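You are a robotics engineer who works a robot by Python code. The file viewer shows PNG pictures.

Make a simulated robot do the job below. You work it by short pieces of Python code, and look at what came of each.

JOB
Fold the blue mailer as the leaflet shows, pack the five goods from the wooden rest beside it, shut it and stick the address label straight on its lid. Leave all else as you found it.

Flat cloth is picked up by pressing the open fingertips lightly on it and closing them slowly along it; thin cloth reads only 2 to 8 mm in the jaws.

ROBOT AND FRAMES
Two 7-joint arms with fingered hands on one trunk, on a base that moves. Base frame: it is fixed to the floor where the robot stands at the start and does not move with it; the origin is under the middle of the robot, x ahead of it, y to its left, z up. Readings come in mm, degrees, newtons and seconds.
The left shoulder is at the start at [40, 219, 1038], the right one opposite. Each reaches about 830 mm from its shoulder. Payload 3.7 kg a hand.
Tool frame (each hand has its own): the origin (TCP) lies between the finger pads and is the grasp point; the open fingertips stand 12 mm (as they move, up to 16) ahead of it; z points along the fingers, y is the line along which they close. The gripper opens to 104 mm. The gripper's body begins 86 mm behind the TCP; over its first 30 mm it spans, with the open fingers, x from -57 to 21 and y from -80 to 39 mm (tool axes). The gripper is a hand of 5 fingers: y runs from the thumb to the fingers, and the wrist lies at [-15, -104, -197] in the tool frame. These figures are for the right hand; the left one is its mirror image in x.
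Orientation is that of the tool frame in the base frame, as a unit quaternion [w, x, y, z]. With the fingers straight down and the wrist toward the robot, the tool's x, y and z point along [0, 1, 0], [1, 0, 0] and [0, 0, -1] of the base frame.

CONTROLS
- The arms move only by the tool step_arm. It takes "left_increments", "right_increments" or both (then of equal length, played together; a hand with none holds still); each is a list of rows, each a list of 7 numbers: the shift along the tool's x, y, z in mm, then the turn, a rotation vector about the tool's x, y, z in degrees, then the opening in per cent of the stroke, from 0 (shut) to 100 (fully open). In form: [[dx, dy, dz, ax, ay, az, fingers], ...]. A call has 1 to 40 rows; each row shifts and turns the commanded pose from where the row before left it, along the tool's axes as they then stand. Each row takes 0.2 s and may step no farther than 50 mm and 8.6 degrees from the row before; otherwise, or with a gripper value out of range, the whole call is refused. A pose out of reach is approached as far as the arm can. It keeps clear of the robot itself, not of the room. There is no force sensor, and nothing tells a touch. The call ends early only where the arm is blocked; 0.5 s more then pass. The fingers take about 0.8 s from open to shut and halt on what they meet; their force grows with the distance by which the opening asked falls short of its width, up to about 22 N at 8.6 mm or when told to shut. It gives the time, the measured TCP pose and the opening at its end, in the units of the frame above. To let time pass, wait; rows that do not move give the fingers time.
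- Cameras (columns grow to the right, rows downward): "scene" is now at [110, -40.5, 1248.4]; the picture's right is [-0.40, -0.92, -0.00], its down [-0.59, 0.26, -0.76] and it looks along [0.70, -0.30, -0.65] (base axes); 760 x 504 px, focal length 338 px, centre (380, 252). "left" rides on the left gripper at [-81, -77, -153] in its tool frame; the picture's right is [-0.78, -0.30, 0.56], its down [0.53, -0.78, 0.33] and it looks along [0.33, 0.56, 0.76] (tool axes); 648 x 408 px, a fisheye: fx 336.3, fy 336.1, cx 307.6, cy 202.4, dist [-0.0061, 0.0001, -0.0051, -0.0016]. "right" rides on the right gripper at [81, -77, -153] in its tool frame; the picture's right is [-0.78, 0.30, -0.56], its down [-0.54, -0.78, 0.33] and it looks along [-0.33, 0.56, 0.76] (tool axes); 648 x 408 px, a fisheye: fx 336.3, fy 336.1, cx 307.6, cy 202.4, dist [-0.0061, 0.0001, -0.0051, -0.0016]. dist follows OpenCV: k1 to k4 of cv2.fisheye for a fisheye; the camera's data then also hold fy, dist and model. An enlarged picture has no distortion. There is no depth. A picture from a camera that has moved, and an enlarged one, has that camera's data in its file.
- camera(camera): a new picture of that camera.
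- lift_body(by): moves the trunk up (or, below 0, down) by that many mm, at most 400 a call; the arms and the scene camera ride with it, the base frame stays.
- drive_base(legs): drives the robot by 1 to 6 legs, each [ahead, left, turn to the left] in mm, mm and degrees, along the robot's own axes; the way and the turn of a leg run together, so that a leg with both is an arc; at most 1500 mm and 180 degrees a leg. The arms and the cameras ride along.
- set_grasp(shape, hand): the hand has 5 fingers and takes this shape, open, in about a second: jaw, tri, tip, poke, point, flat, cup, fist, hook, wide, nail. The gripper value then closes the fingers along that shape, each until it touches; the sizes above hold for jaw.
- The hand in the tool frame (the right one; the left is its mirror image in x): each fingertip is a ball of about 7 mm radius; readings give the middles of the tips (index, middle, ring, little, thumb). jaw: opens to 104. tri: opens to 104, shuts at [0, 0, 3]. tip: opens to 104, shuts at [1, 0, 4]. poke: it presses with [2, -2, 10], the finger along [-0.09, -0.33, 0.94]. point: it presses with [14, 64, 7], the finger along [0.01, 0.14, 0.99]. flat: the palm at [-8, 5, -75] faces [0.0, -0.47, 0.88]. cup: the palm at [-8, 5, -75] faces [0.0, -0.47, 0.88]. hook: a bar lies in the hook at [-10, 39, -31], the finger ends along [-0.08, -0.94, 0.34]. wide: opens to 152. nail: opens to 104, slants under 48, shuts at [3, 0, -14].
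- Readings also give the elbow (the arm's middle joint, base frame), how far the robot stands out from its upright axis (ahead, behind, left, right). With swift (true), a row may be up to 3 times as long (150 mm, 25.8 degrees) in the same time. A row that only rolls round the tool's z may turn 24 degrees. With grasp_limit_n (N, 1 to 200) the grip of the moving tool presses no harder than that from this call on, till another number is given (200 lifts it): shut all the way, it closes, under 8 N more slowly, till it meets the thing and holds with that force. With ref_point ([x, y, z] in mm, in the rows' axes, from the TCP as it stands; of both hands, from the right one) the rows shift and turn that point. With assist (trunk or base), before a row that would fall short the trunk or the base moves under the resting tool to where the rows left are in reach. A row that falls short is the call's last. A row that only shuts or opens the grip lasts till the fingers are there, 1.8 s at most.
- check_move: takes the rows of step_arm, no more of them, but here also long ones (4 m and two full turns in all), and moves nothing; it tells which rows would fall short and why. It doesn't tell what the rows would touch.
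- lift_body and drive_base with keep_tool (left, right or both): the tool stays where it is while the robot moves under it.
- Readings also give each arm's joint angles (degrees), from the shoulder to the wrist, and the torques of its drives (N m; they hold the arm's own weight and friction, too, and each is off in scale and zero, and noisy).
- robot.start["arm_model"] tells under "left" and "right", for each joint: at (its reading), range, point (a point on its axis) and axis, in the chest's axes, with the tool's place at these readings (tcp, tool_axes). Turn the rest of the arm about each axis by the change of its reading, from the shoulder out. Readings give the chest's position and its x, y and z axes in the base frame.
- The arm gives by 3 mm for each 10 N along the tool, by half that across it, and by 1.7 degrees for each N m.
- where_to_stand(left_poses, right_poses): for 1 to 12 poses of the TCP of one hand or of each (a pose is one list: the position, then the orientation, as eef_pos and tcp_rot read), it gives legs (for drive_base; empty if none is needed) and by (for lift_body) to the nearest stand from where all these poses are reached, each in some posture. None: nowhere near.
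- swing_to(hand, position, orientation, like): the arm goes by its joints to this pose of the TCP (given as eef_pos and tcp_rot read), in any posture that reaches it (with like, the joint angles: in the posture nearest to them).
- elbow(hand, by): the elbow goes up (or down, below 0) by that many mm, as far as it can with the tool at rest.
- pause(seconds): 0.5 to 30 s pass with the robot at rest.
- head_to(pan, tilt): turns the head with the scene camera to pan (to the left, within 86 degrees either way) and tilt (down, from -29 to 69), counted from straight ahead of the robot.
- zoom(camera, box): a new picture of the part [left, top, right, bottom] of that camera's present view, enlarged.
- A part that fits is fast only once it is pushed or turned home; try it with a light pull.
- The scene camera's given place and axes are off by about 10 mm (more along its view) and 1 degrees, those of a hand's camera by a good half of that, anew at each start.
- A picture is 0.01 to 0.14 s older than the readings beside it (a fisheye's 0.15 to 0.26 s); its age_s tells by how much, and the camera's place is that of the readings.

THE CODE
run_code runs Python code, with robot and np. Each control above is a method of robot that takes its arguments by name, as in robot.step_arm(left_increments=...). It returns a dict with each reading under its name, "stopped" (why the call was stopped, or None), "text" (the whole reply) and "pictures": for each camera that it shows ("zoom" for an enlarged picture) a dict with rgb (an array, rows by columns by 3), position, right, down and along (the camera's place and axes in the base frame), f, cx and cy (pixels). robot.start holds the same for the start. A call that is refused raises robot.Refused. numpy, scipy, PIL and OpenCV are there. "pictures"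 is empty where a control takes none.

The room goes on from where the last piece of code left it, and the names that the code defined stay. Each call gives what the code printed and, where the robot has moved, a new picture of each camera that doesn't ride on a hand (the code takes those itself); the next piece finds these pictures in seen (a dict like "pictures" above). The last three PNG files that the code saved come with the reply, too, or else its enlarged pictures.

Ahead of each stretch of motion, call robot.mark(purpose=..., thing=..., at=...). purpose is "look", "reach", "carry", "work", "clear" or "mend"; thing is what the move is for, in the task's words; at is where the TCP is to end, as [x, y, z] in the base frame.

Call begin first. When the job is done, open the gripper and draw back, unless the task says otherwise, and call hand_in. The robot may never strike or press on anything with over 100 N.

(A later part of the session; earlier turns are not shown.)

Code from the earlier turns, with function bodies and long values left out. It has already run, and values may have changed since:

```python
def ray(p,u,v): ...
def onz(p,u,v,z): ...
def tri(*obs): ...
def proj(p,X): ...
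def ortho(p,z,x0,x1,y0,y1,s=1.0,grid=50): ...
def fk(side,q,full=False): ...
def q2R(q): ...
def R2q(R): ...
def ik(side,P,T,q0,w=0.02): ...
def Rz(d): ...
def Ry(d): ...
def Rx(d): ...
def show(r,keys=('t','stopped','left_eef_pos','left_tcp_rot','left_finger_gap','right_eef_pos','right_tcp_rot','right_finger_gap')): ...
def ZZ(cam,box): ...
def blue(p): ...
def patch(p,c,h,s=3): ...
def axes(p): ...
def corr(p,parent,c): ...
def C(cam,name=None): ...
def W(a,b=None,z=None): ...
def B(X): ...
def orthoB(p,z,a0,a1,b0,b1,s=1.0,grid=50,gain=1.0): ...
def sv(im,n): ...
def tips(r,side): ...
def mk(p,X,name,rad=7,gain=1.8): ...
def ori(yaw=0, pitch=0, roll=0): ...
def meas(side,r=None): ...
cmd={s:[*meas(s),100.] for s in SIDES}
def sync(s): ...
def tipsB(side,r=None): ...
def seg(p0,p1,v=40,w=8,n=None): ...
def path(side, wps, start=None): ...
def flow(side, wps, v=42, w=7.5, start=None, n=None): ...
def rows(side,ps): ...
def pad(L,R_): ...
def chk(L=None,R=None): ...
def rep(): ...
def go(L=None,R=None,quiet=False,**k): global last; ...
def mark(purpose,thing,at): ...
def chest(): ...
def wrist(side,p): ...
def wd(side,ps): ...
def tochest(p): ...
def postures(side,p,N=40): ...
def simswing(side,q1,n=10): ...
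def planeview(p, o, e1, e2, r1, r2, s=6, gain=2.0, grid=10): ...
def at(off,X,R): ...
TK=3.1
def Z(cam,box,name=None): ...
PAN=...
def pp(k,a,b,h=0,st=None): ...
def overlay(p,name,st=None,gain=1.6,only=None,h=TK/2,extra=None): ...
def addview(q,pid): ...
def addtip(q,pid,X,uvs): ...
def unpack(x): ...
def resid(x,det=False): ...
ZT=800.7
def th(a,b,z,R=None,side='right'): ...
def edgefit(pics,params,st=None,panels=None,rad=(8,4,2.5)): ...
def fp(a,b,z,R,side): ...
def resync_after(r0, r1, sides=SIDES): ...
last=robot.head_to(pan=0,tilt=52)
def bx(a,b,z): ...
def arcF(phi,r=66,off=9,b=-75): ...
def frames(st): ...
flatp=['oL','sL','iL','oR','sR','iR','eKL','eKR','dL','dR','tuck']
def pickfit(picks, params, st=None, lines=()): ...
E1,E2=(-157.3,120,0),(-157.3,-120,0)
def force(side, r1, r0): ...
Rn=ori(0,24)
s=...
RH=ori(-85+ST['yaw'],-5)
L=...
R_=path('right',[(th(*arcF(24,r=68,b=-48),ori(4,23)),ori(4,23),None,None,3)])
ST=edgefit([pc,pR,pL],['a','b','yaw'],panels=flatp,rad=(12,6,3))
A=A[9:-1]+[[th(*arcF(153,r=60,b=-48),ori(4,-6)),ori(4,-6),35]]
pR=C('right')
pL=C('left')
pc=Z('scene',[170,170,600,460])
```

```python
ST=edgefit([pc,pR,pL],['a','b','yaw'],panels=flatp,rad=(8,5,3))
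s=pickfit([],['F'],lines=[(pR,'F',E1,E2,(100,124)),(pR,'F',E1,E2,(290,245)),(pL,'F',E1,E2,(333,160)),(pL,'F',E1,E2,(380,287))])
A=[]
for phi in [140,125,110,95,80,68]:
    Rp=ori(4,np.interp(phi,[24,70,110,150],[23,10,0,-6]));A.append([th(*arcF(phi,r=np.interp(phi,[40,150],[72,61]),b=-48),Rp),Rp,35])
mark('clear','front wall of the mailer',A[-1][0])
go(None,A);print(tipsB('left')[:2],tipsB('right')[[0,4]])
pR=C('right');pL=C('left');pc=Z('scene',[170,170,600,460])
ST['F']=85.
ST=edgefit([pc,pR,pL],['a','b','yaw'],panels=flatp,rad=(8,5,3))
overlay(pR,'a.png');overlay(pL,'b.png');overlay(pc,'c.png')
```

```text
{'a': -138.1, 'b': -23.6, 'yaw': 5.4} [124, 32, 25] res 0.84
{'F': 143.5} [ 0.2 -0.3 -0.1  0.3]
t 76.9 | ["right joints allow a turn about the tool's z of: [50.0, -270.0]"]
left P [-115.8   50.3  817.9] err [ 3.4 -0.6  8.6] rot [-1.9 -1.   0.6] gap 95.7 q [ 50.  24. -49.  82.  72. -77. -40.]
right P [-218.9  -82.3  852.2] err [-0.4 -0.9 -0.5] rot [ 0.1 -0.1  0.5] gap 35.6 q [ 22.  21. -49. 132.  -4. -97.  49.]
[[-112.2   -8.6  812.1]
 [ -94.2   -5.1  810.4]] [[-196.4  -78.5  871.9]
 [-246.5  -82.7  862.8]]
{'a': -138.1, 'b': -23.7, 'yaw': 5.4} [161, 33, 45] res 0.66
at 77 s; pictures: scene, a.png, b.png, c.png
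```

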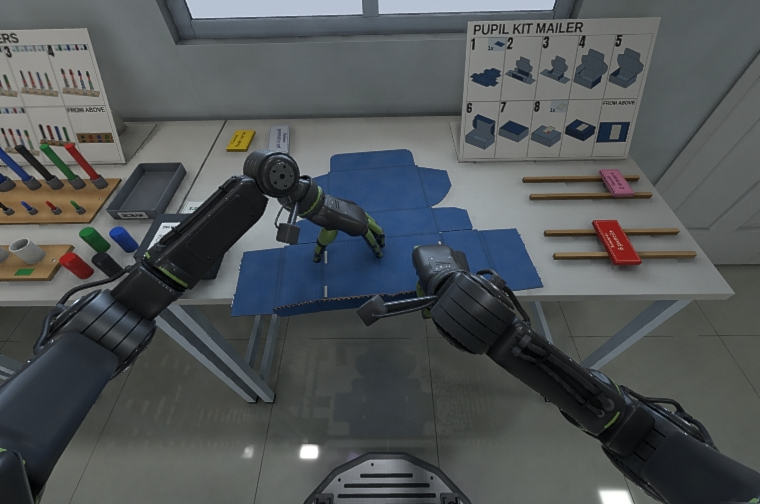

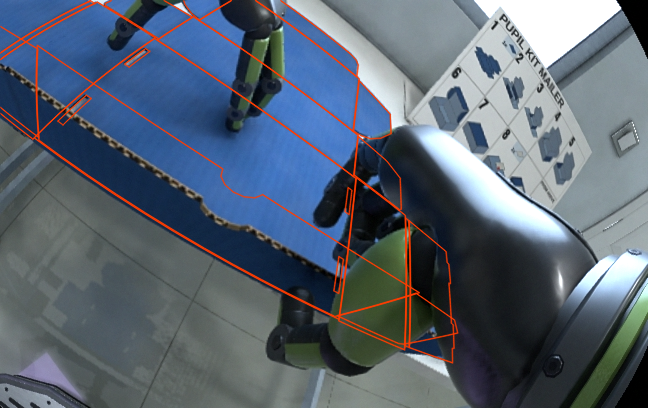

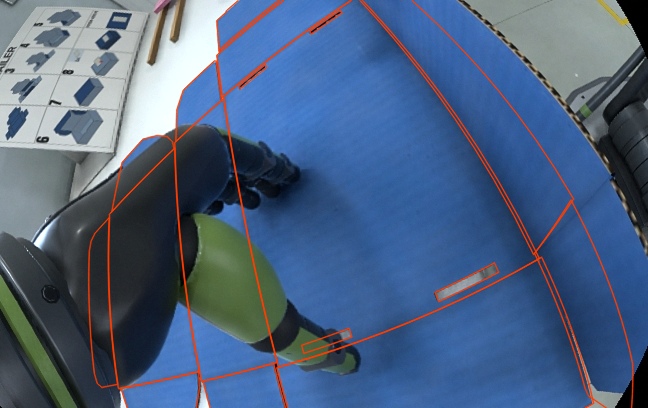

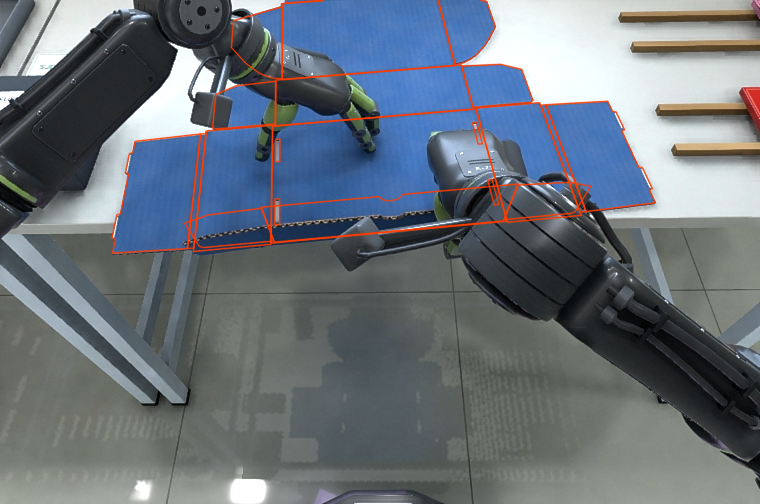

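```python
ST=pickfit([],['F'],lines=[(pR,'F',E1,E2,(100,136)),(pR,'F',E1,E2,(290,254)),(pL,'F',E1,E2,(540,78)),(pL,'F',E1,E2,(600,155))])
Fm=frames(ST);X=tipsB('right')[4];print('thumb in wall frame',Fm['F'][0].T@(X-Fm['F'][1]))
p=Z('right',[230,220,370,360],'a.png')
p=Z('scene',[225,270,400,330]);overlay(p,'b.png')
pR2=C('right');overlay(pR2,'c.png')
```

```text
{'F': 73.1} [-1.  -0.8  1.2  1.1]
thumb in wall frame [-147.1  -48.7  -15.2]
at 80 s; pictures: a.png, b.png, c.png
```

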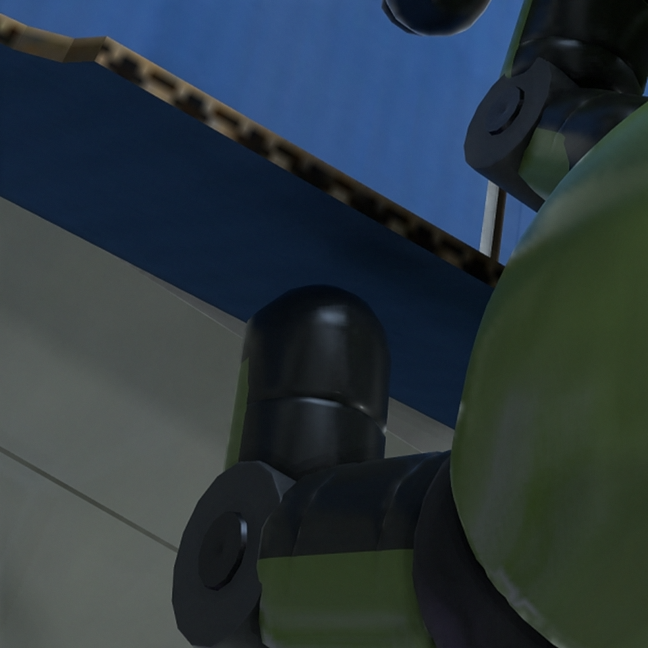

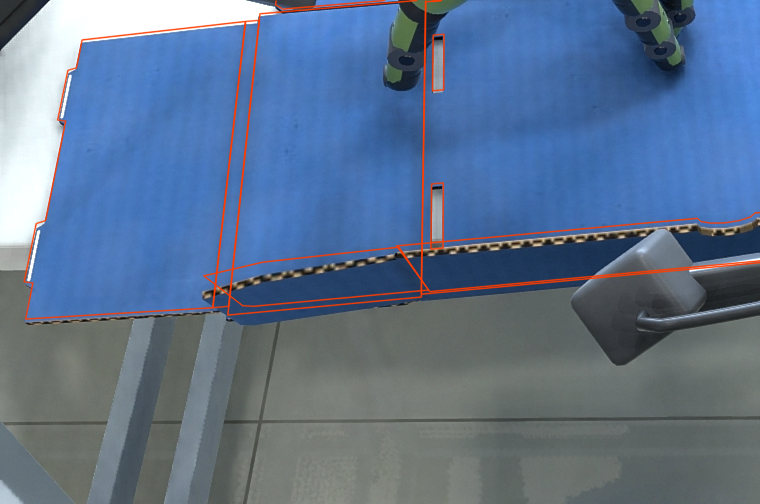

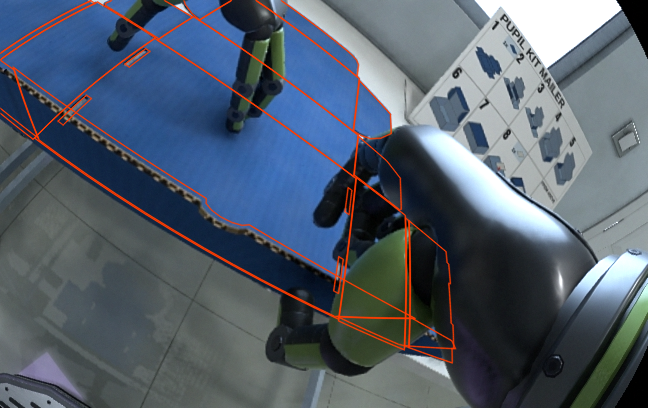

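```python
RLf=ori(-60,0);RRf=ori(65,0)
L=flow('left',[(cmd['left'][0]+[0,3,35],),([-230,220,915],ori(-65,0))])
R_=flow('right',[(cmd['right'][0]+[-2,0,45],),([-150,-230,925],ori(40,3)),([-100,-330,900],RRf)])
print(wd('left',L),wd('right',R_));chk(L,R_)
```

```text
[483. 475. 463. 447. 428. 408. 386. 365. 347.] [271. 267. 271. 287. 316. 351. 385. 421. 458. 496.]
check 10 : every row is in reach
left fingertips at the last pose, as now bent (base frame): [[439.0, -232.0, 912.0], [456.0, -227.0, 911.0], [471.0, -222.0, 914.0], [487.0, -215.0, 934.0], [410.0, -116.0, 913.0]]
right fingertips at the last pose, as now bent (base frame): [[492.0, -714.0, 914.0], [486.0, -745.0, 947.0], [498.0, -756.0, 956.0], [506.0, -763.0, 962.0], [465.0, -757.0, 915.0]]
at 82 s; pictures: scene
```

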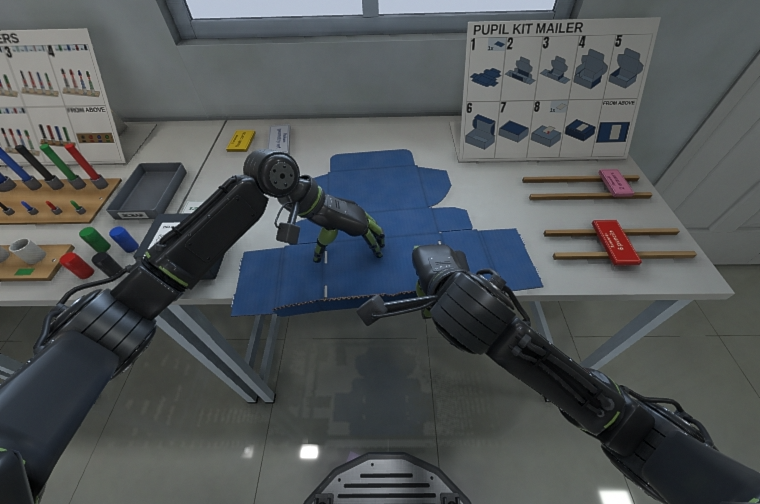

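```python
L=flow('left',[(cmd['left'][0]+[0,3,35],),([-190,160,900],ori(-72,0)),([-360,270,900],ori(-65,0))])
R_=flow('right',[(cmd['right'][0]+[-2,0,45],),([-150,-230,925],ori(40,3)),([-100,-330,900],RRf)])
print(wd('left',L));chk(L,R_)
```

```text
[481. 461. 431. 402. 378. 355. 331. 308. 284. 262.]
check 10 : every row is in reach
left fingertips at the last pose, as now bent (base frame): [[317.0, -164.0, 896.0], [334.0, -159.0, 895.0], [349.0, -155.0, 898.0], [365.0, -148.0, 918.0], [288.0, -49.0, 898.0]]
right fingertips at the last pose, as now bent (base frame): [[492.0, -714.0, 914.0], [486.0, -745.0, 947.0], [498.0, -756.0, 956.0], [506.0, -763.0, 962.0], [465.0, -757.0, 915.0]]
at 84 s; pictures: scene
```

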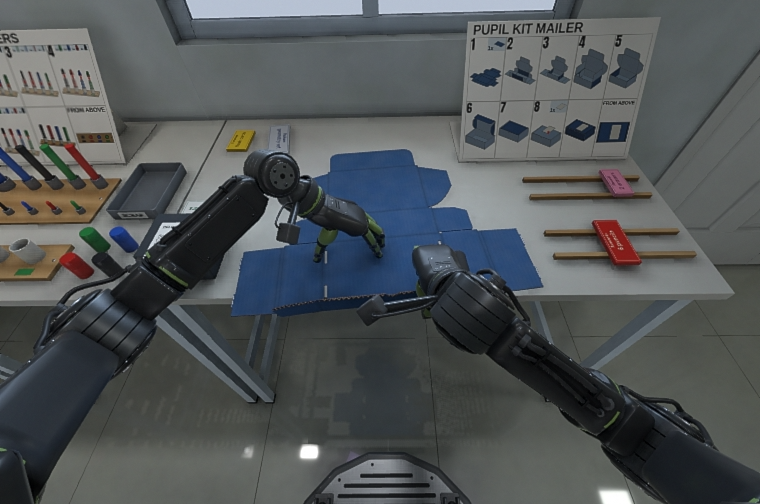

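```python
L=flow('left',[(cmd['left'][0]+[0,3,35],),([-190,160,908],ori(-72,0)),([-360,275,905],ori(-65,0))])
mark('reach','back wall of the mailer',[10,-330,900])
go(L,R_)
last=robot.set_grasp(shape='flat',hand='right');last=robot.set_grasp(shape='flat',hand='left')
print(last['right_fingertips'],last['left_fingertips'],last['right_finger_gap'])
cmd['left'][2]=cmd['right'][2]=100.
r0=last;last=robot.drive_base(legs=[[110,0,0]]);resync_after(r0,last);print(last['stopped'],chest()[0]);rep()
pR=C('right');pL=C('left');pc=Z('scene',[140,190,640,504])
ST=edgefit([pc,pR,pL],['a','b','yaw'],panels=flatp,rad=(8,5,3))
overlay(pR,'a.png',extra=tipsB('right'));overlay(pL,'b.png',extra=tipsB('left'));overlay(pc,'c.png')
```

```text
t 86.8 | ["left joints allow a turn about the tool's z of: [190.0, -20.0]", "right joints allow a turn about the tool's z of: [120.0, -110.0]"]
left P [-362.8  274.9  904.3] err [-2.8 -0.1 -0.7] rot [-0.4 -0.2  0.2] gap 95.7 q [ 19. 113. -45. 136. 127. -30. -60.]
right P [ -97.9 -330.5  900.3] err [ 2.1 -0.5  0.3] rot [ 0.1 -0.   0.4] gap 36.2 q [ 45.  44. -20.  79.  80. -91. -52.]
[[11.5, 96.6, -23.5], [-10.4, 103.9, -15.9], [-31.9, 97.3, -24.3], [-54.4, 75.3, -35.1], [39.5, 56.7, -47.3]] [[-10.9, 89.8, -17.6], [10.1, 100.9, -13.6], [32.9, 94.0, -20.8], [54.2, 73.6, -33.8], [-47.6, 52.3, -45.1]] 95.7
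None [-513.4  -19.  1148.1]
left P [-252.4  275.3  903.6] err [-2.9  0.1 -0.3] rot [-0.3 -0.1  0.1] gap 0.1 q [ 19. 113. -45. 136. 127. -30. -60.]
right P [   8.6 -329.8  899.9] err [ 2.2 -0.3 -0. ] rot [0.  0.  0.3] gap 95.7 q [ 45.  44. -20.  79.  80. -91. -51.]
{'a': -137.9, 'b': -23.0, 'yaw': 5.6} [297, 69, 31] res 0.9
at 91 s; pictures: scene, a.png, b.png, c.png
```

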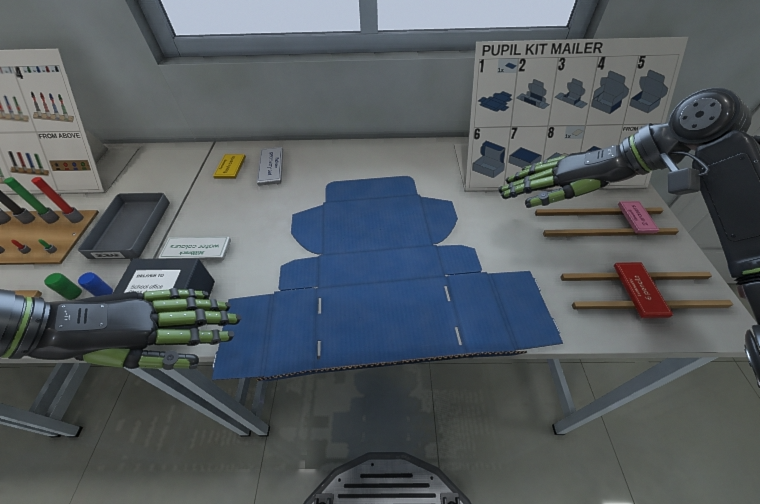

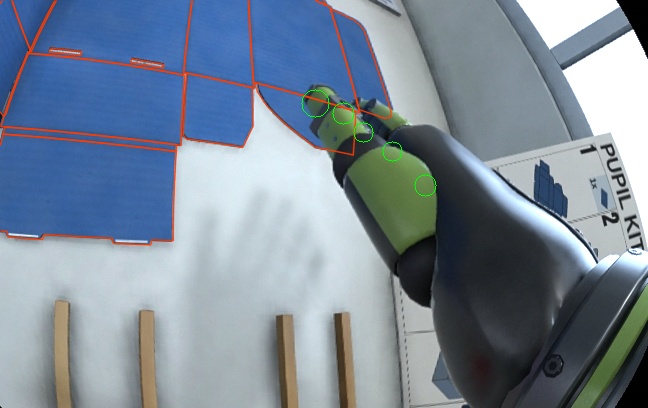

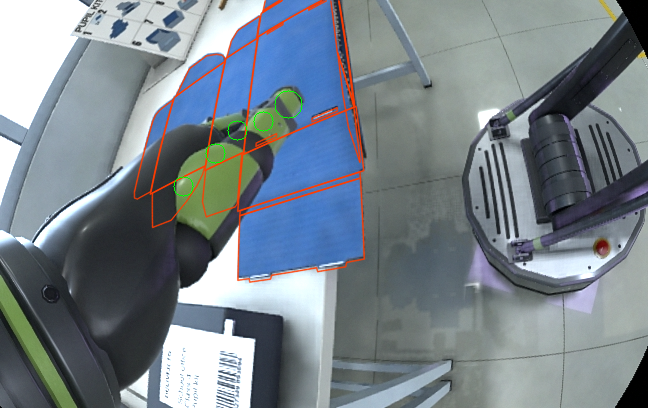

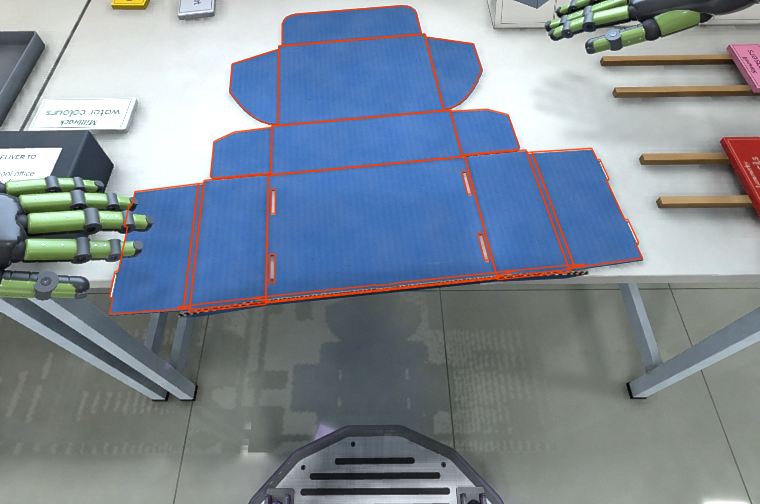

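```python
print(last['right_fingertips'],last['left_fingertips'])
p=Z('scene',[490,120,680,230]);mk(p,W(tipsB('right')),'a.png')
P,R=meas('right')
sv(planeview(p,P+R[:,0]*11,-R[:,1],R[:,2],(-125,80),(-170,10),s=4.5,gain=1.8,grid=20),'b.png')
p2=Z('scene',[20,270,260,390]);mk(p2,W(tipsB('left')),'c.png')
```

```text
[[12.4, 95.7, -23.9], [-10.4, 103.9, -15.9], [-31.9, 97.3, -24.3], [-54.8, 76.6, -37.8], [39.5, 56.7, -47.3]] [[-10.5, 93.0, -20.6], [11.5, 105.9, -19.7], [33.1, 98.1, -23.1], [54.9, 75.7, -36.3], [-41.0, 56.3, -46.7]]
at 91 s; pictures: a.png, b.png, c.png
```

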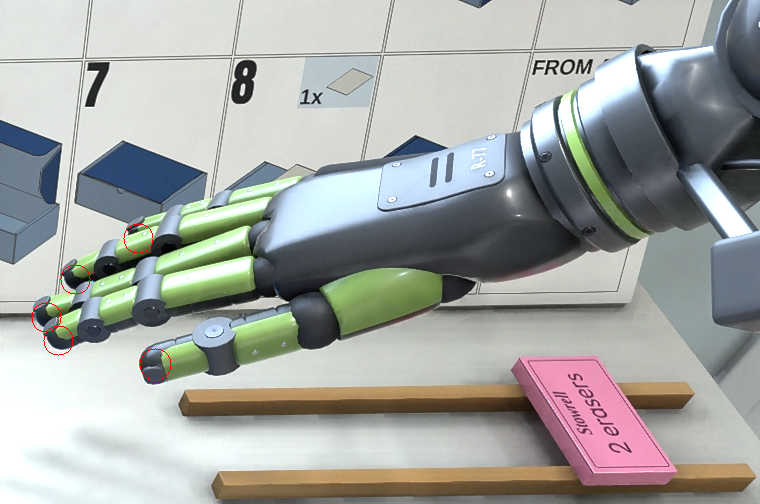

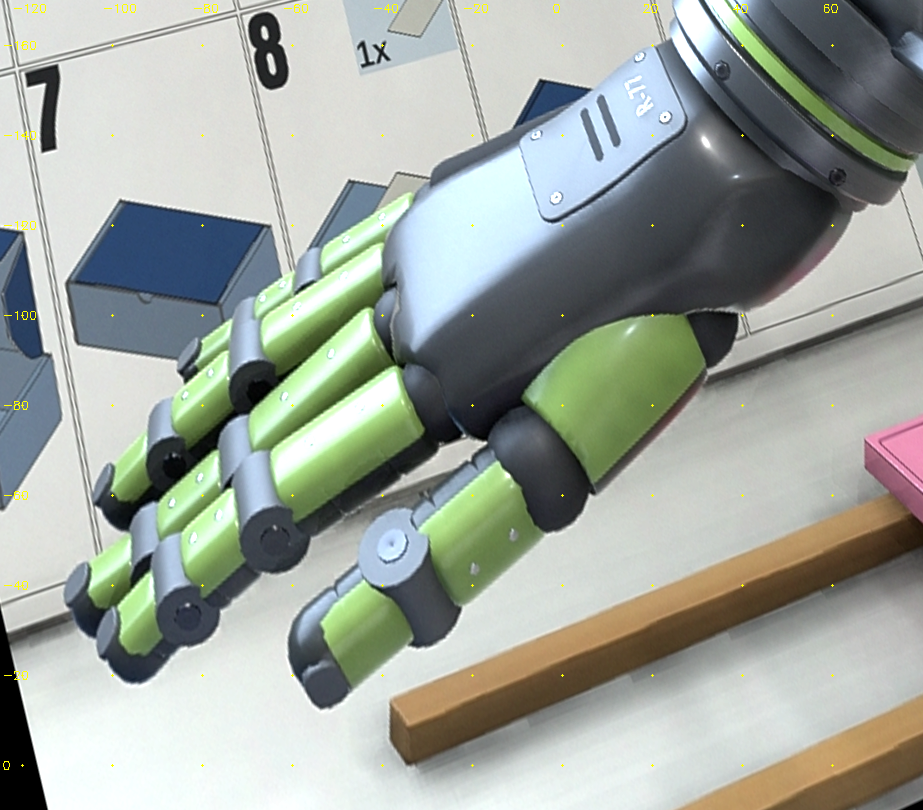

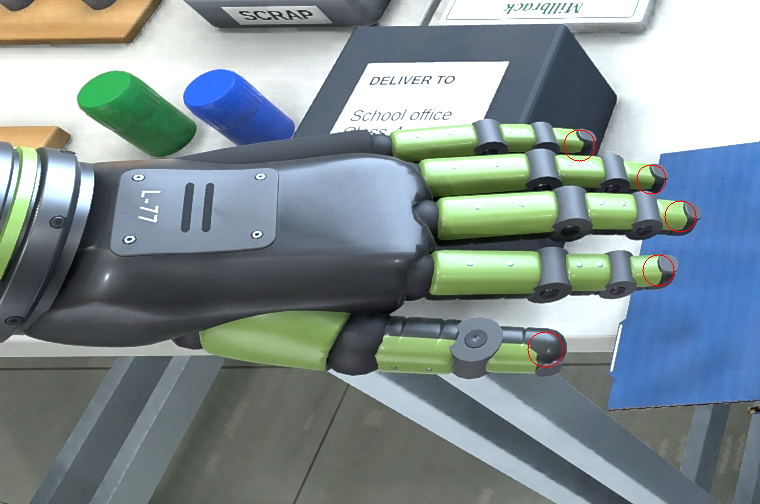

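```python
FT={'right':np.array([[12.0,96,-23.7],[-10.4,103.9,-15.9],[-31.9,97.3,-24.3],[-54.6,76,-36.5],[39.5,56.7,-47.3]]),
    'left':np.array([[-10.5,93.0,-20.6],[11.5,105.9,-19.7],[33.1,98.1,-23.1],[54.9,75.7,-36.3],[-41.0,56.3,-46.7]])}
def ft(side,i,X,R): return at(FT[side][i],X,R)
def rel(X): return Rz(-ST['yaw'])@(np.array(X,float)-[ST['a'],ST['b'],0])
def tipsat(side,p): return p[0]+FT[side]@p[1].T
RT=ori(-65,0,15)
print((FT['left']@RT.T).round(1))
RHf=ori(-90+ST['yaw'],14,-5);print((FT['left']@RHf.T).round(1))
L=flow('left',[(ft('left',0,bx(-66,238,840),RT),RT),(ft('left',0,bx(-66,238,816),RT),)],v=30)
RD=ori(68,20)
R_=flow('right',[(ft('right',1,bx(245,-215,850),RD),RD),(ft('right',1,bx(245,-200,813),RD),)],v=30)
print(tipsat('right',R_[-1]),wd('right',R_),wd('left',L))
L2=flow('left',[(ft('left',0,bx(-60,225,835),RT),RT),(ft('left',1,bx(-12,130,835),RHf),RHf),(ft('left',1,bx(-12,92,800),RHf),)],start=L[-1])
chk(L+L2,R_)
```

```text
[[ 25.3 -90.8  17.2]
 [ 50.2 -93.4  22. ]
 [ 65.  -77.9  30.9]
 [ 71.5 -50.2  49.3]
 [-23.1 -72.9  34.5]]
[[  1.5 -85.5  43.2]
 [ 24.8 -96.   43.6]
 [ 45.5 -85.6  43.1]
 [ 65.3 -58.6  48.5]
 [-31.3 -46.6  62.3]]
[[ 100.8 -199.2  817.6]
 [ 125.3 -198.3  813. ]
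 [ 141.9 -214.7  818.6]
 [ 153.9 -245.7  822.8]
 [  58.4 -230.7  826.4]] [520. 544. 565. 581. 590. 595.] [264. 262. 263. 276.]
check 11 : every row is in reach
left fingertips at the last pose, as now bent (base frame): [[453.0, -322.0, 801.0], [474.0, -335.0, 800.0], [497.0, -327.0, 801.0], [520.0, -304.0, 806.0], [426.0, -278.0, 819.0]]
right fingertips at the last pose, as now bent (base frame): [[700.0, -635.0, 819.0], [725.0, -638.0, 815.0], [739.0, -656.0, 820.0], [747.0, -688.0, 826.0], [654.0, -660.0, 827.0]]
at 91 s; pictures: scene
```

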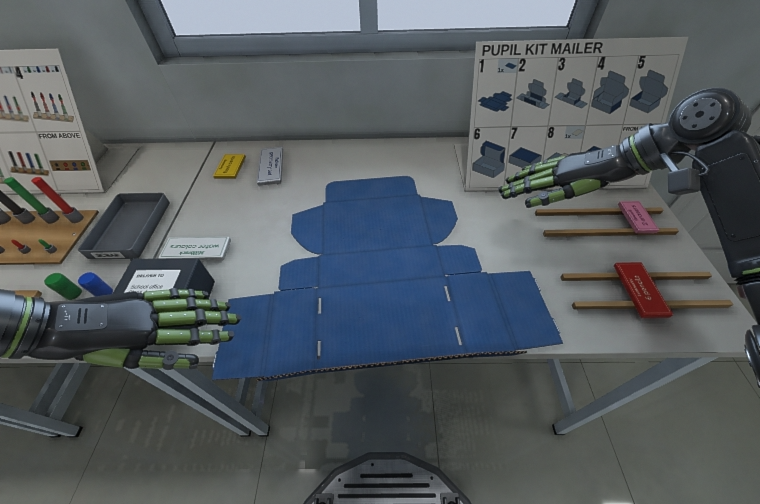

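```python
RHf=ori(-90+ST['yaw'],9,-5)
L+=path('left',[(ft('left',0,bx(-66,238,804.5),RT),None,None,None,4)],start=L[-1])
mark('reach','back wall of the mailer',R_[-1][0])
go(L,R_);print(tipsB('left')[:3],tipsB('right')[:3])
pR=C('right');pL=C('left');pc=Z('scene',[140,140,640,450])
overlay(pR,'a.png',extra=tipsB('right'));overlay(pL,'b.png',extra=tipsB('left'));overlay(pc,'c.png')
```

```text
t 92.9 | ["left joints allow a turn about the tool's z of: [220.0, -60.0]", "right joints allow a turn about the tool's z of: [200.0, 0.0]"]
left P [-253.9  295.6  787. ] err [-2.  -2.7 -0.3] rot [-0.9 -0.5  0.1] gap 0.1 q [-25. 110. -36. 133. 112.  11. -72.]
right P [  83.7 -279.5  763.5] err [2.6 0.3 1. ] rot [-0.2  0.1  0.3] gap 95.7 q [ 49.  25. -16.  33.  86. -78. -92.]
[[-228.6  202.8  808.3]
 [-203.8  202.6  810.9]
 [-189.1  218.3  819.6]] [[ 102.5 -198.8  818.4]
 [ 127.6 -197.5  813.6]
 [ 144.2 -213.9  819.3]]
at 93 s; pictures: scene, a.png, b.png, c.png
```

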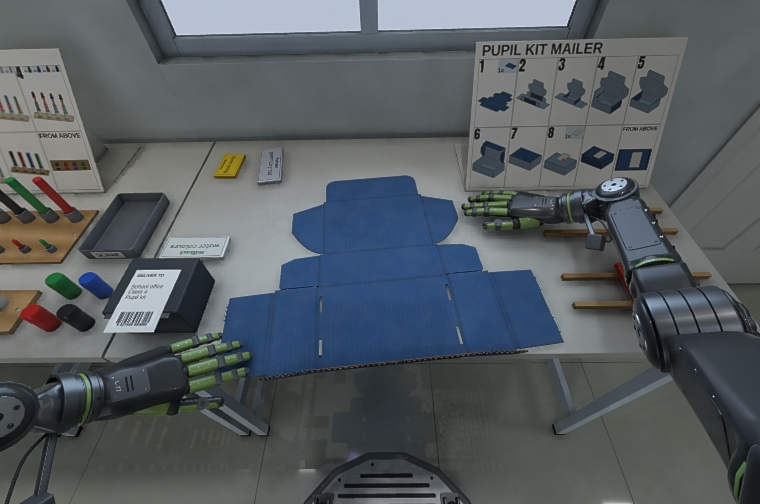

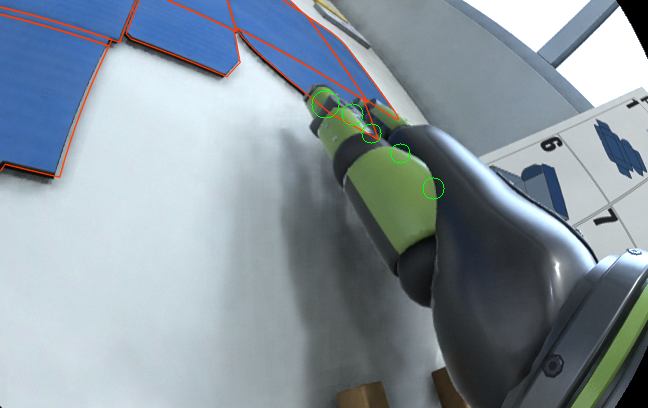

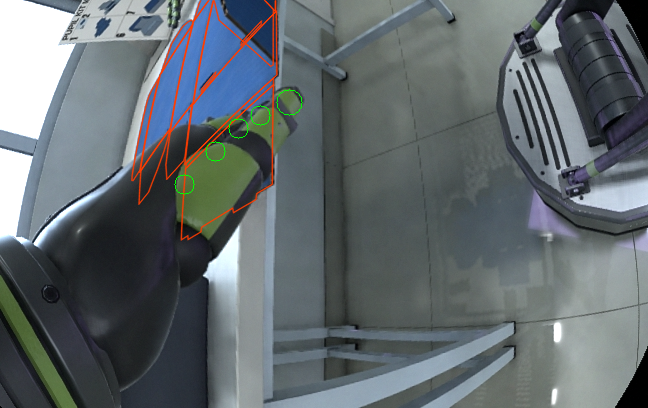

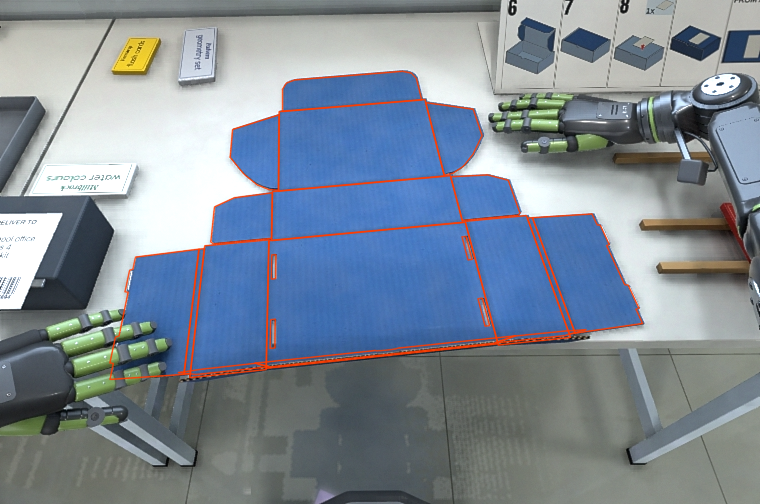

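```python
RT2=ori(-65,0,26)
mark('work','blue mailer',ft('left',0,bx(-65,238,798),RT2))
go(path('left',[(ft('left',0,bx(-65,238,798),RT2),RT2,None,None,4)]));print(tipsB('left'))
pR=C('right');pL=C('left');pc=Z('scene',[140,140,640,450])
overlay(pR,'a.png',extra=tipsB('right'));overlay(pL,'b.png',extra=tipsB('left'));overlay(pc,'c.png')
```

```text
t 94.2 | ["left joints allow a turn about the tool's z of: [130.0, -200.0]"]
left P [-252.8  296.7  783. ] err [-4.6 -3.  -1.1] rot [-1.  -0.1  0.1] gap 0.1 q [-35. 111. -35. 136. 118.  28. -88.]
right P [  83.6 -279.8  763.8] err [2.4 0.  1.3] rot [-0.2  0.1  0.3] gap 95.7 q [ 49.  25. -16.  33.  86. -78. -92.]
[[-232.1  196.   805.9]
 [-205.6  200.5  807.6]
 [-193.5  216.8  819.8]
 [-190.5  243.3  840.8]
 [-280.9  221.8  808.3]]
at 94 s; pictures: scene, a.png, b.png, c.png
```

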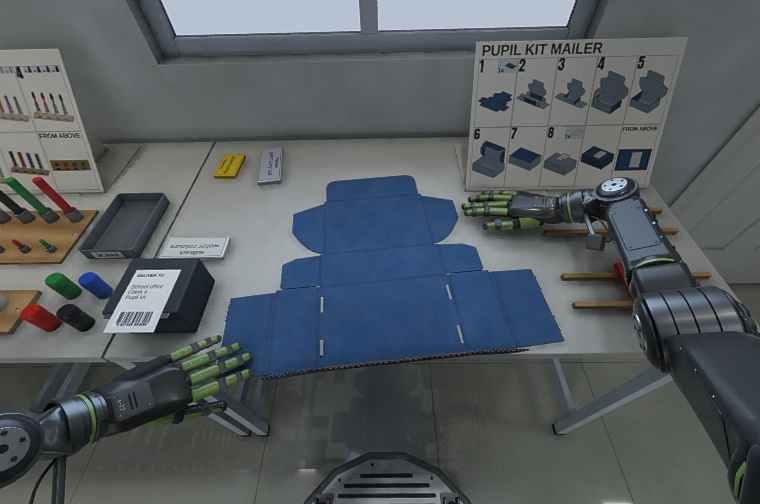

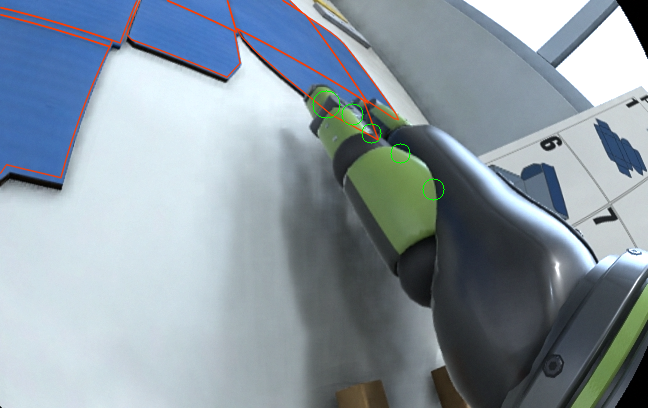

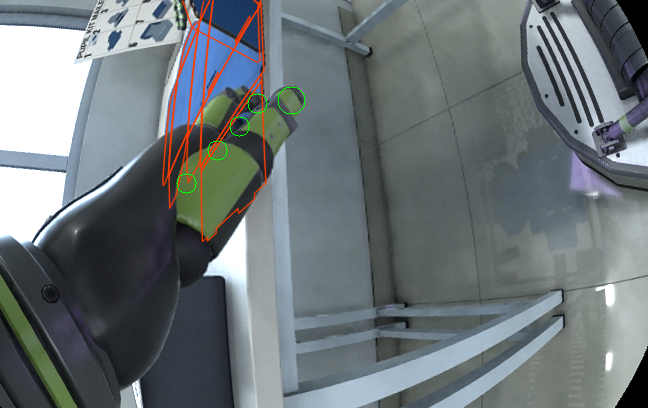

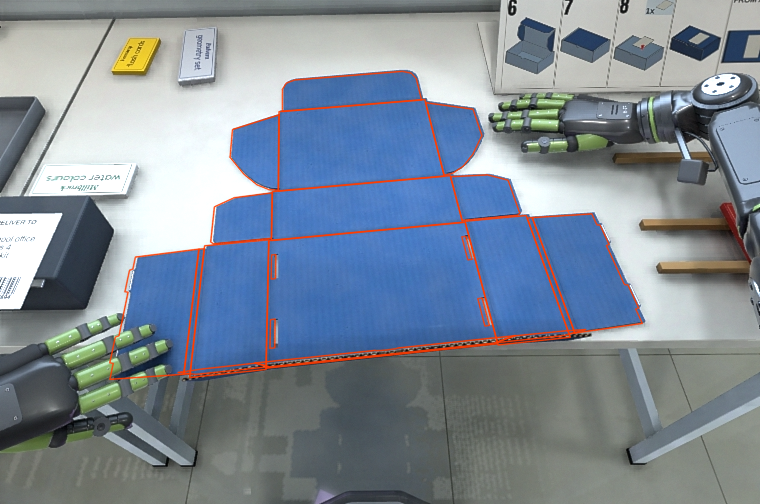

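```python
go(path('left',[(cmd['left'][0]+[5,4,-11],None,None,None,4)]));print(tipsB('left'))
pR=C('right');pL=C('left');pc=Z('scene',[140,140,640,450])
overlay(pR,'a.png',extra=tipsB('right'));overlay(pc,'c.png')
p=Z('scene',[170,300,320,420],'b.png')
```

```text
t 95.5 | ["left joints allow a turn about the tool's z of: [120.0, -200.0]"]
left P [-247.4  295.4  775.2] err [-4.1 -8.3  2.1] rot [-2.9 -1.2 -1. ] gap 96.2 q [-34. 106. -34. 132. 112.  25. -85.]
right P [  82.1 -278.6  764.3] err [0.9 1.2 1.8] rot [-0.1  0.1  0.3] gap 95.7 q [ 49.  25. -16.  33.  86. -78. -92.]
[[-228.9  198.3  798.6]
 [-202.5  198.   806.8]
 [-190.4  215.7  815.7]
 [-187.3  242.8  835.9]
 [-277.4  222.   802.3]]
at 96 s; pictures: scene, a.png, c.png, b.png
```

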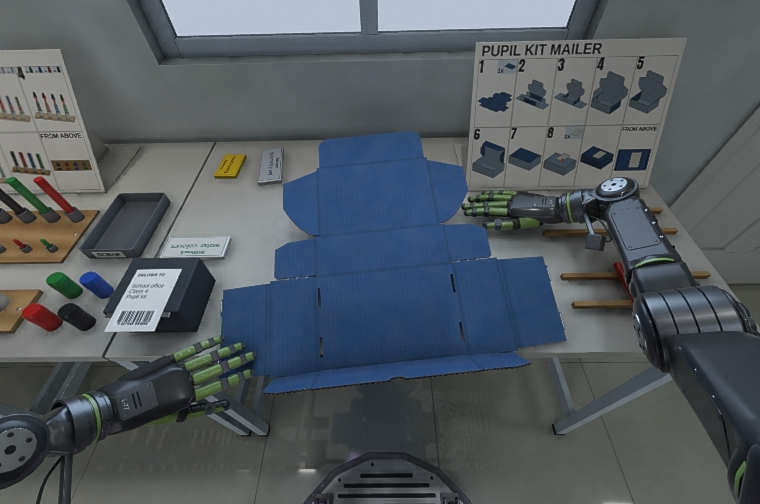

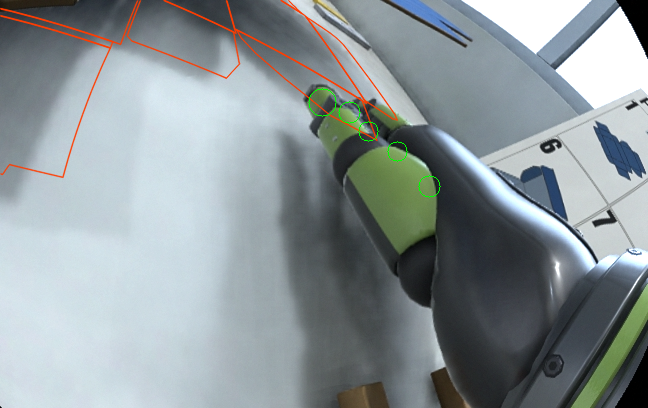

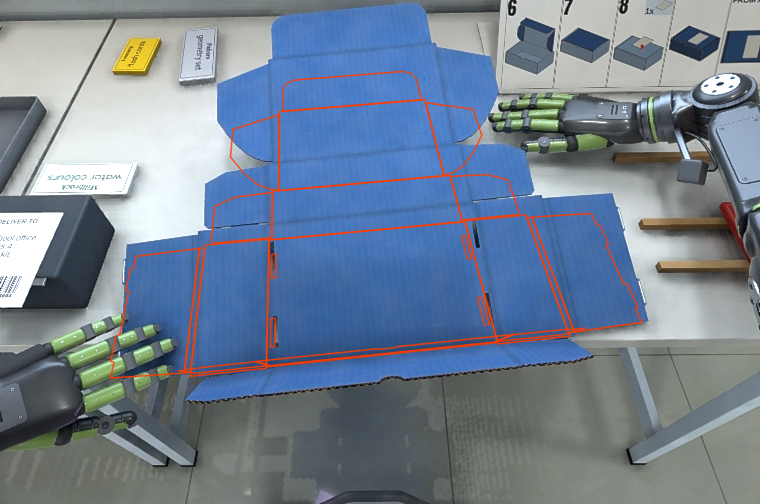

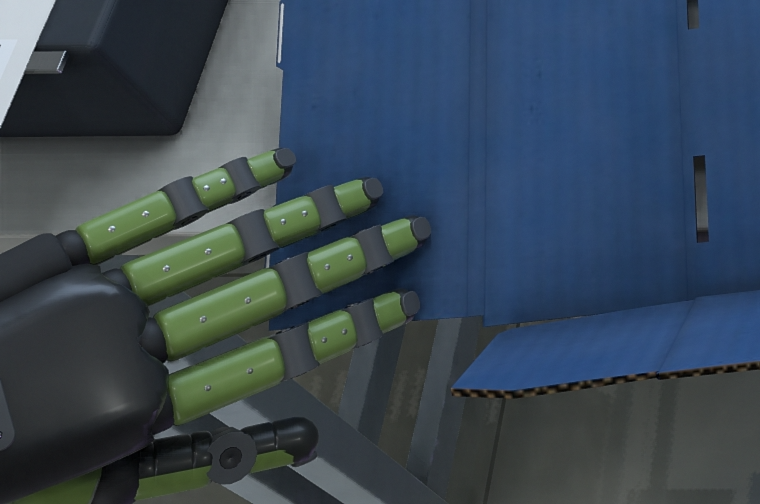

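```python
S0=dict(ST)
s=dict(ST);s.update(pit=-17.,dz=17.,a=-139.,K=-5.,lid=-2.)
s=pickfit([(pc,'dL',(280.5,180.1,1.5),(218,84)),(pc,'dR',(280.5,-180.1,1.5),(490,55)),(pc,'lid',(310.5,111.8,1.5),(271,59)),(pc,'lid',(310.5,-111.8,1.5),(434,42)),
 (pc,'iR',(73.6,-284.7,1.5),(613,194)),(pc,'iR',(-73.6,-284.7,1.5),(647,322)),(pc,'iL',(73.6,284.7,1.5),(127,244)),(pc,'eKL',(139.6,194.9,1.5),(205,184)),(pc,'eKR',(139.6,-194.9,1.5),(529,155)),
 (pc,'oR',(80.5,-202,1.5),(543,197)),(pc,'oL',(80.5,202,1.5),(197,231))],['a','b','yaw','pit','dz','K','rol'],st=s)
overlay(pc,'c.png',s)
print(pp('K',156,-100,0,s),pp('K',156,-195,0,s),pp('dR',250,-180,0,s),pp('base',79,-100,0,s),pp('base',-62,0,0,s))
STt=s
def caps(pts,rs,step=7):
    out=[]
    for (p,q,r1,r2) in zip(pts,pts[1:],rs,rs[1:]):
        p=np.array(p,float);q=np.array(q,float);n=max(1,int(np.linalg.norm(q-p)/step))
        out+=[[*(p+(q-p)*t),r1+(r2-r1)*t] for t in np.linspace(0,1,n+1)]
    return out
def body():
    M={}
    M['palm']=sum([caps([(x,20,-88),(x*0.8-3,-10,-108),(x*0.55-7,-38,-125)],[13,17,22],12) for x in(8,-8,-25,-42)],[])
    M['wrist']=caps([(-15,-62,-142),(-15,-82,-168),(-15,-104,-197)],[36,42,50],15)
    M['cam']=caps([(88,-86,-166),(88,-87,-167)],[30,30])+caps([(88,-90,-172),(10,-105,-190)],[12,12],12)
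    return M
MCP=[(9,26,-80),(-9,27,-81),(-27,24,-82),(-44,19,-85)]
def hand_flat():
    M=body()
    for n,t,m in zip(['index','middle','ring','little'],FT['right'],MCP):M[n]=caps([t,m],[7.5,10])
    M['thumb']=caps([(39.5,57,-47),(36,35,-61),(30,6,-79),(22,-15,-95),(12,-35,-112)],[8,9.5,12,16,14])
    return M
def hand_jaw(g):
    # g: opening in per cent
    M=body();h=7.5+0.515*g
    T=[(6,h,3.5),(-11,h,3.8),(-27.5,h+1,0),(-42.5,h+2-0.04*g,-12-0.07*g)]
    for n,t,m in zip(['index','middle','ring','little'],T,MCP):
        t=np.array(t,float);m=np.array(m,float);d=t-m;l=np.linalg.norm(d);Lf=(92 if n!='little' else 80)
        nrm=np.array([0,d[2],-d[1]])/np.hypot(d[1],d[2]);bul=np.sqrt(max(Lf**2-l**2,50))*0.42
        M[n]=caps([t,m+d*0.78+nrm*bul*0.7,m+d*0.5+nrm*bul,m],[7.5,8.5,9,10])
    t=np.array([0,-h-0.5,2.5]);b0=np.array([2,-38,-112.]);d=t-b0
    M['thumb']=caps([t,b0+d*0.78+[0,-4-0.03*(100-g),0],b0+d*0.48+[0,-7-0.03*(100-g),0],b0+d*0.22+[0,-4,0],b0],[8,9.5,12,16,14])
    return M
def place(M,side,p):
    out={}
    for k,v in M.items():
        v=np.array(v,float).copy()
        if side=='left':v[:,0]*=-1
        out[k]=np.c_[v[:,:3]@p[1].T+p[0],v[:,3]]
    return out
def pdist(S,k,Fm):
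    # distance of spheres to a panel; also the nearest flat point and the side (+ inner face)
    R,t=Fm[k];X=(S[:,:3]-t)@R;poly=np.array(PAN[k][3]);A=poly;Bq=np.roll(poly,-1,0);D=Bq-A
    tt=np.clip(((X[:,None,:2]-A)*D).sum(2)/(D*D).sum(1),0,1);N=A+tt[...,None]*D;dd=np.linalg.norm(X[:,None,:2]-N,axis=2);j=dd.argmin(1)
    ins=((((A[:,1]>X[:,None,1])!=(Bq[:,1]>X[:,None,1]))&(X[:,None,0]<A[:,0]+(X[:,None,1]-A[:,1])*D[:,0]/np.where(D[:,1]==0,1e-9,D[:,1]))).sum(1)%2)==1
    e=np.where(ins,0,dd.min(1));Q=np.where(ins[:,None],X[:,:2],N[np.arange(len(X)),j])
    return np.hypot(e,X[:,2])-S[:,3]-TK/2,Q,X[:,2]
def near(H,st,panels=None,thr=6):
    Fm=frames(st);out=[]
    for k in panels or PAN:
        for n,S in H.items():
            d,Q,sd=pdist(S,k,Fm);i=d.argmin()
            if d[i]<thr:out.append((round(float(d[i]),1),k,n,Q[i].round(0).astype(int).tolist(),'in' if sd[i]>0 else 'out'))
    return sorted(out)
def hh(H1,H2):
    best=(1e9,)
    for n,S in H1.items():
        for m,T in H2.items():
            d=(np.linalg.norm(S[:,None,:3]-T[None,:,:3],axis=2)-S[:,None,3]-T[None,:,3]).min()
            if d<best[0]:best=(round(float(d)),n,m)
    return best
def low(H): 
    return min((round(float((S[:,2]-S[:,3]).min()-ZT)),n) for n,S in H.items())
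HF=hand_flat()
for yaw,X in [(80,[60,-170,828]),(88,[48,-130,828]),(92,[42,-108,830])]:
    Rr=ori(yaw,20);p=[ft('right',4,X,Rr),Rr,100];H=place(HF,'right',p)
    print(yaw,wd('right',[p]),low(H),near(H,STt,thr=12))
```

```text
{'a': -142.2, 'b': -28.6, 'yaw': 5.8, 'pit': -20.8, 'dz': 19.1, 'K': -2.5, 'rol': -1.7} [-0.1 -1.2  1.7  2.  -2.1  0.1  3.3  1.3  0.3  0.6  0.2  1.5 -0.4  1.2 -0.1 -0.5 -4.  -5.1 -0.6 -1.2  1.8  0.8]
[  13.1 -113.4  876.3] [  21.7 -207.9  878.9] [ 110.2 -184.1  904.8] [ -59.7 -120.7  852.2] [-199.9  -34.5  799.4]
80 [621.] (6, 'middle') []
88 [627.] (6, 'middle') []
92 [630.] (8, 'middle') []
at 96 s; pictures: c.png
```

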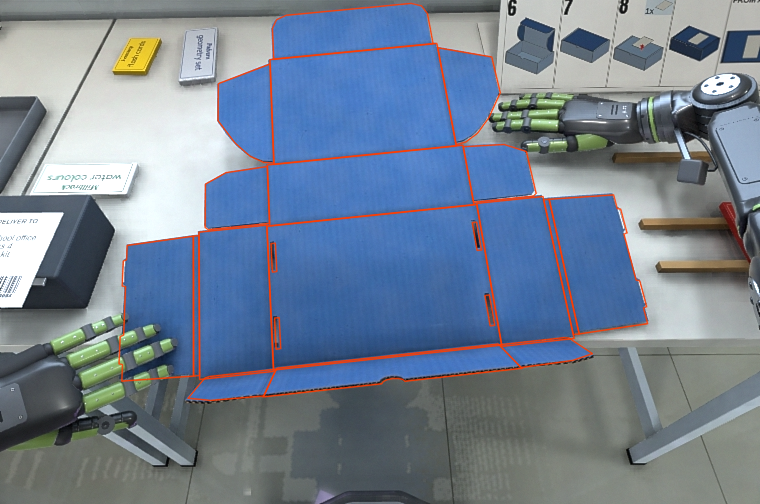

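```python
ST.update(a=-140.,b=-27.,yaw=5.8)
def onK(phi,lam,r,b,off):
    s=dict(ST);s.update(K=phi,lid=lam)
    return (pp('K',79.2+r,b,-off,s) if r<=77 else pp('lid',79.2+r,b,-off,s)),s
RHj=ori(ST['yaw']-6,-5)
holdL=[fp(*bx(-3,45,801),RHj,'left'),RHj,100]
HL=place(hand_jaw(100),'left',[holdL[0]+[0,0,9],RHj])
print('hold',wd('left',[holdL]),near(HL,ST,thr=8))
plan=[(24,6,108,72,20,0),(35,8,108,78,18,0),(48,10,106,85,14,0),(62,12,104,92,10,0),(76,12,102,97,4,0),(90,12,100,100,-4,0),(102,10,100,100,-12,0),(112,4,100,100,-20,0)]
KA=[]
for phi,lam,r,yaw,pit,rol in plan:
    X,s=onK(phi,lam,r,-88,9.5);Rr=ori(yaw,pit,rol);p=[ft('right',4,X,Rr),Rr,100];KA.append(p);H=place(HF,'right',p)
    print(phi,X,wd('right',[p]),low(H),near(H,s,thr=3),near(HL,s,['K','lid','tuck','dL','eKL'],thr=5),hh(H,HL))
```

```text
hold [288.] [(-4.1, 'F', 'thumb', [-157, 52], 'out'), (-1.9, 'base', 'middle', [-2, 53], 'in'), (-1.6, 'base', 'index', [-3, 36], 'in'), (1.8, 'base', 'ring', [1, 69], 'in')]
24 [ 49.1 -96.2 840.8] [566.] (19, 'middle') [(-14.0, 'dR', 'palm', [231, -169], 'out'), (-10.5, 'dR', 'thumb', [183, -121], 'in'), (-10.1, 'dR', 'index', [209, -130], 'out'), (-9.6, 'lid', 'thumb', [184, -112], 'out'), (-6.4, 'dR', 'middle', [223, -144], 'out'), (-1.2, 'lid', 'index', [211, -112], 'out'), (1.2, 'dR', 'ring', [236, -154], 'out')] [] (206, 'thumb', 'index')
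35 [ 39.4 -97.2 860.6] [568.] (37, 'middle') [(-15.8, 'dR', 'palm', [228, -170], 'out'), (-11.4, 'dR', 'thumb', [189, -121], 'in'), (-8.9, 'lid', 'thumb', [188, -112], 'out'), (-6.2, 'dR', 'index', [214, -135], 'out')] [] (200, 'thumb', 'index')
48 [ 22.3 -99.  879. ] [565.] (52, 'middle') [(-14.3, 'dR', 'palm', [232, -173], 'out'), (-13.4, 'dR', 'thumb', [211, -171], 'in'), (-6.7, 'lid', 'thumb', [191, -112], 'out')] [] (188, 'thumb', 'index')
62 [   0.1 -101.2  893.6] [557.] (63, 'middle') [(-5.8, 'dR', 'thumb', [220, -168], 'out'), (-2.4, 'lid', 'thumb', [193, -112], 'out')] [] (173, 'thumb', 'index')
76 [ -23.5 -103.6  901.6] [541.] (65, 'middle') [(-0.0, 'lid', 'thumb', [181, -88], 'out'), (2.1, 'dR', 'thumb', [193, -112], 'out')] [] (150, 'index', 'index')
90 [ -47.8 -106.1  903.8] [516.] (61, 'middle') [(-0.1, 'lid', 'thumb', [179, -88], 'out')] [] (129, 'index', 'index')
102 [ -68.1 -108.1  902.5] [489.] (54, 'middle') [(-0.2, 'lid', 'thumb', [179, -88], 'out')] [] (115, 'index', 'index')
112 [ -82.6 -109.6  898.5] [470.] (45, 'middle') [(-0.2, 'lid', 'thumb', [179, -88], 'out')] [] (108, 'index', 'index')
at 96 s; pictures: none, as the robot has not moved
```

```python
Rin=ori(76,22)
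R_=flow('right',[(ft('right',4,[52,-165,829],ori(73,21)),ori(73,21)),(ft('right',4,[46,-97,830],Rin),Rin)],v=25)
for p in R_:
    H=place(HF,'right',p);print(wd('right',[p]),low(H),near(H,STt,thr=10),[round(float((S[:,2]-S[:,3])[S[:,1]<-340].min())) for S in [np.concatenate(list(H.values()))] if (S[:,1]<-340).any()])
Lup=path('left',[(cmd['left'][0]+[0,0,24],None,None,None,6)])
Lup+=flow('left',[(Lup[-1][0]+[5,-5,60],ori(-62,0,12)),([-195,150,935],ori(-35,-3,0))],start=Lup[-1])
Ldn=flow('left',[(fp(*bx(-20,60,905),RHj,'left'),RHj),(fp(*bx(-20,45,860),RHj,'left'),),(fp(*bx(-7,45,801),RHj,'left'),)],start=Lup[-1])
print(wd('left',Lup+Ldn));chk(Lup+Ldn,R_)
```

```text
[595.] (6, 'middle') [] [839]
[592.] (7, 'middle') [] [839]
[590.] (8, 'middle') [(4.4, 'iR', 'cam', [74, -285], 'in')] [850]
[587.] (9, 'middle') [(1.5, 'iR', 'cam', [74, -278], 'in')] [860]
[585.] (10, 'middle') [(1.3, 'iR', 'cam', [75, -258], 'in')] []
[584.] (10, 'middle') [(1.1, 'iR', 'cam', [75, -237], 'in')] []
[279. 276. 273. 271. 268. 266. 258. 258. 256. 243. 229. 217. 212. 216. 202. 198. 204. 216. 232. 249. 265. 286.]
check 22 : left hand would fall short: row 12, 13, 14, 15, 16, 17, 18, 19 (row 12: joint 4 at its end (1 is at the shoulder); short by 35.0 mm and 5.0 degrees; another posture of the arm reaches the last pose; with assist the robot looks for a place from which the rows are in reach)
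left fingertips at the last pose, as now bent (base frame): [[514.0, -406.0, 828.0], [529.0, -384.0, 824.0], [521.0, -362.0, 825.0], [504.0, -337.0, 840.0], [472.0, -429.0, 852.0]]
right fingertips at the last pose, as now bent (base frame): [[701.0, -495.0, 825.0], [727.0, -493.0, 820.0], [743.0, -510.0, 825.0], [755.0, -541.0, 829.0], [659.0, -526.0, 831.0]]
at 96 s; pictures: scene
```

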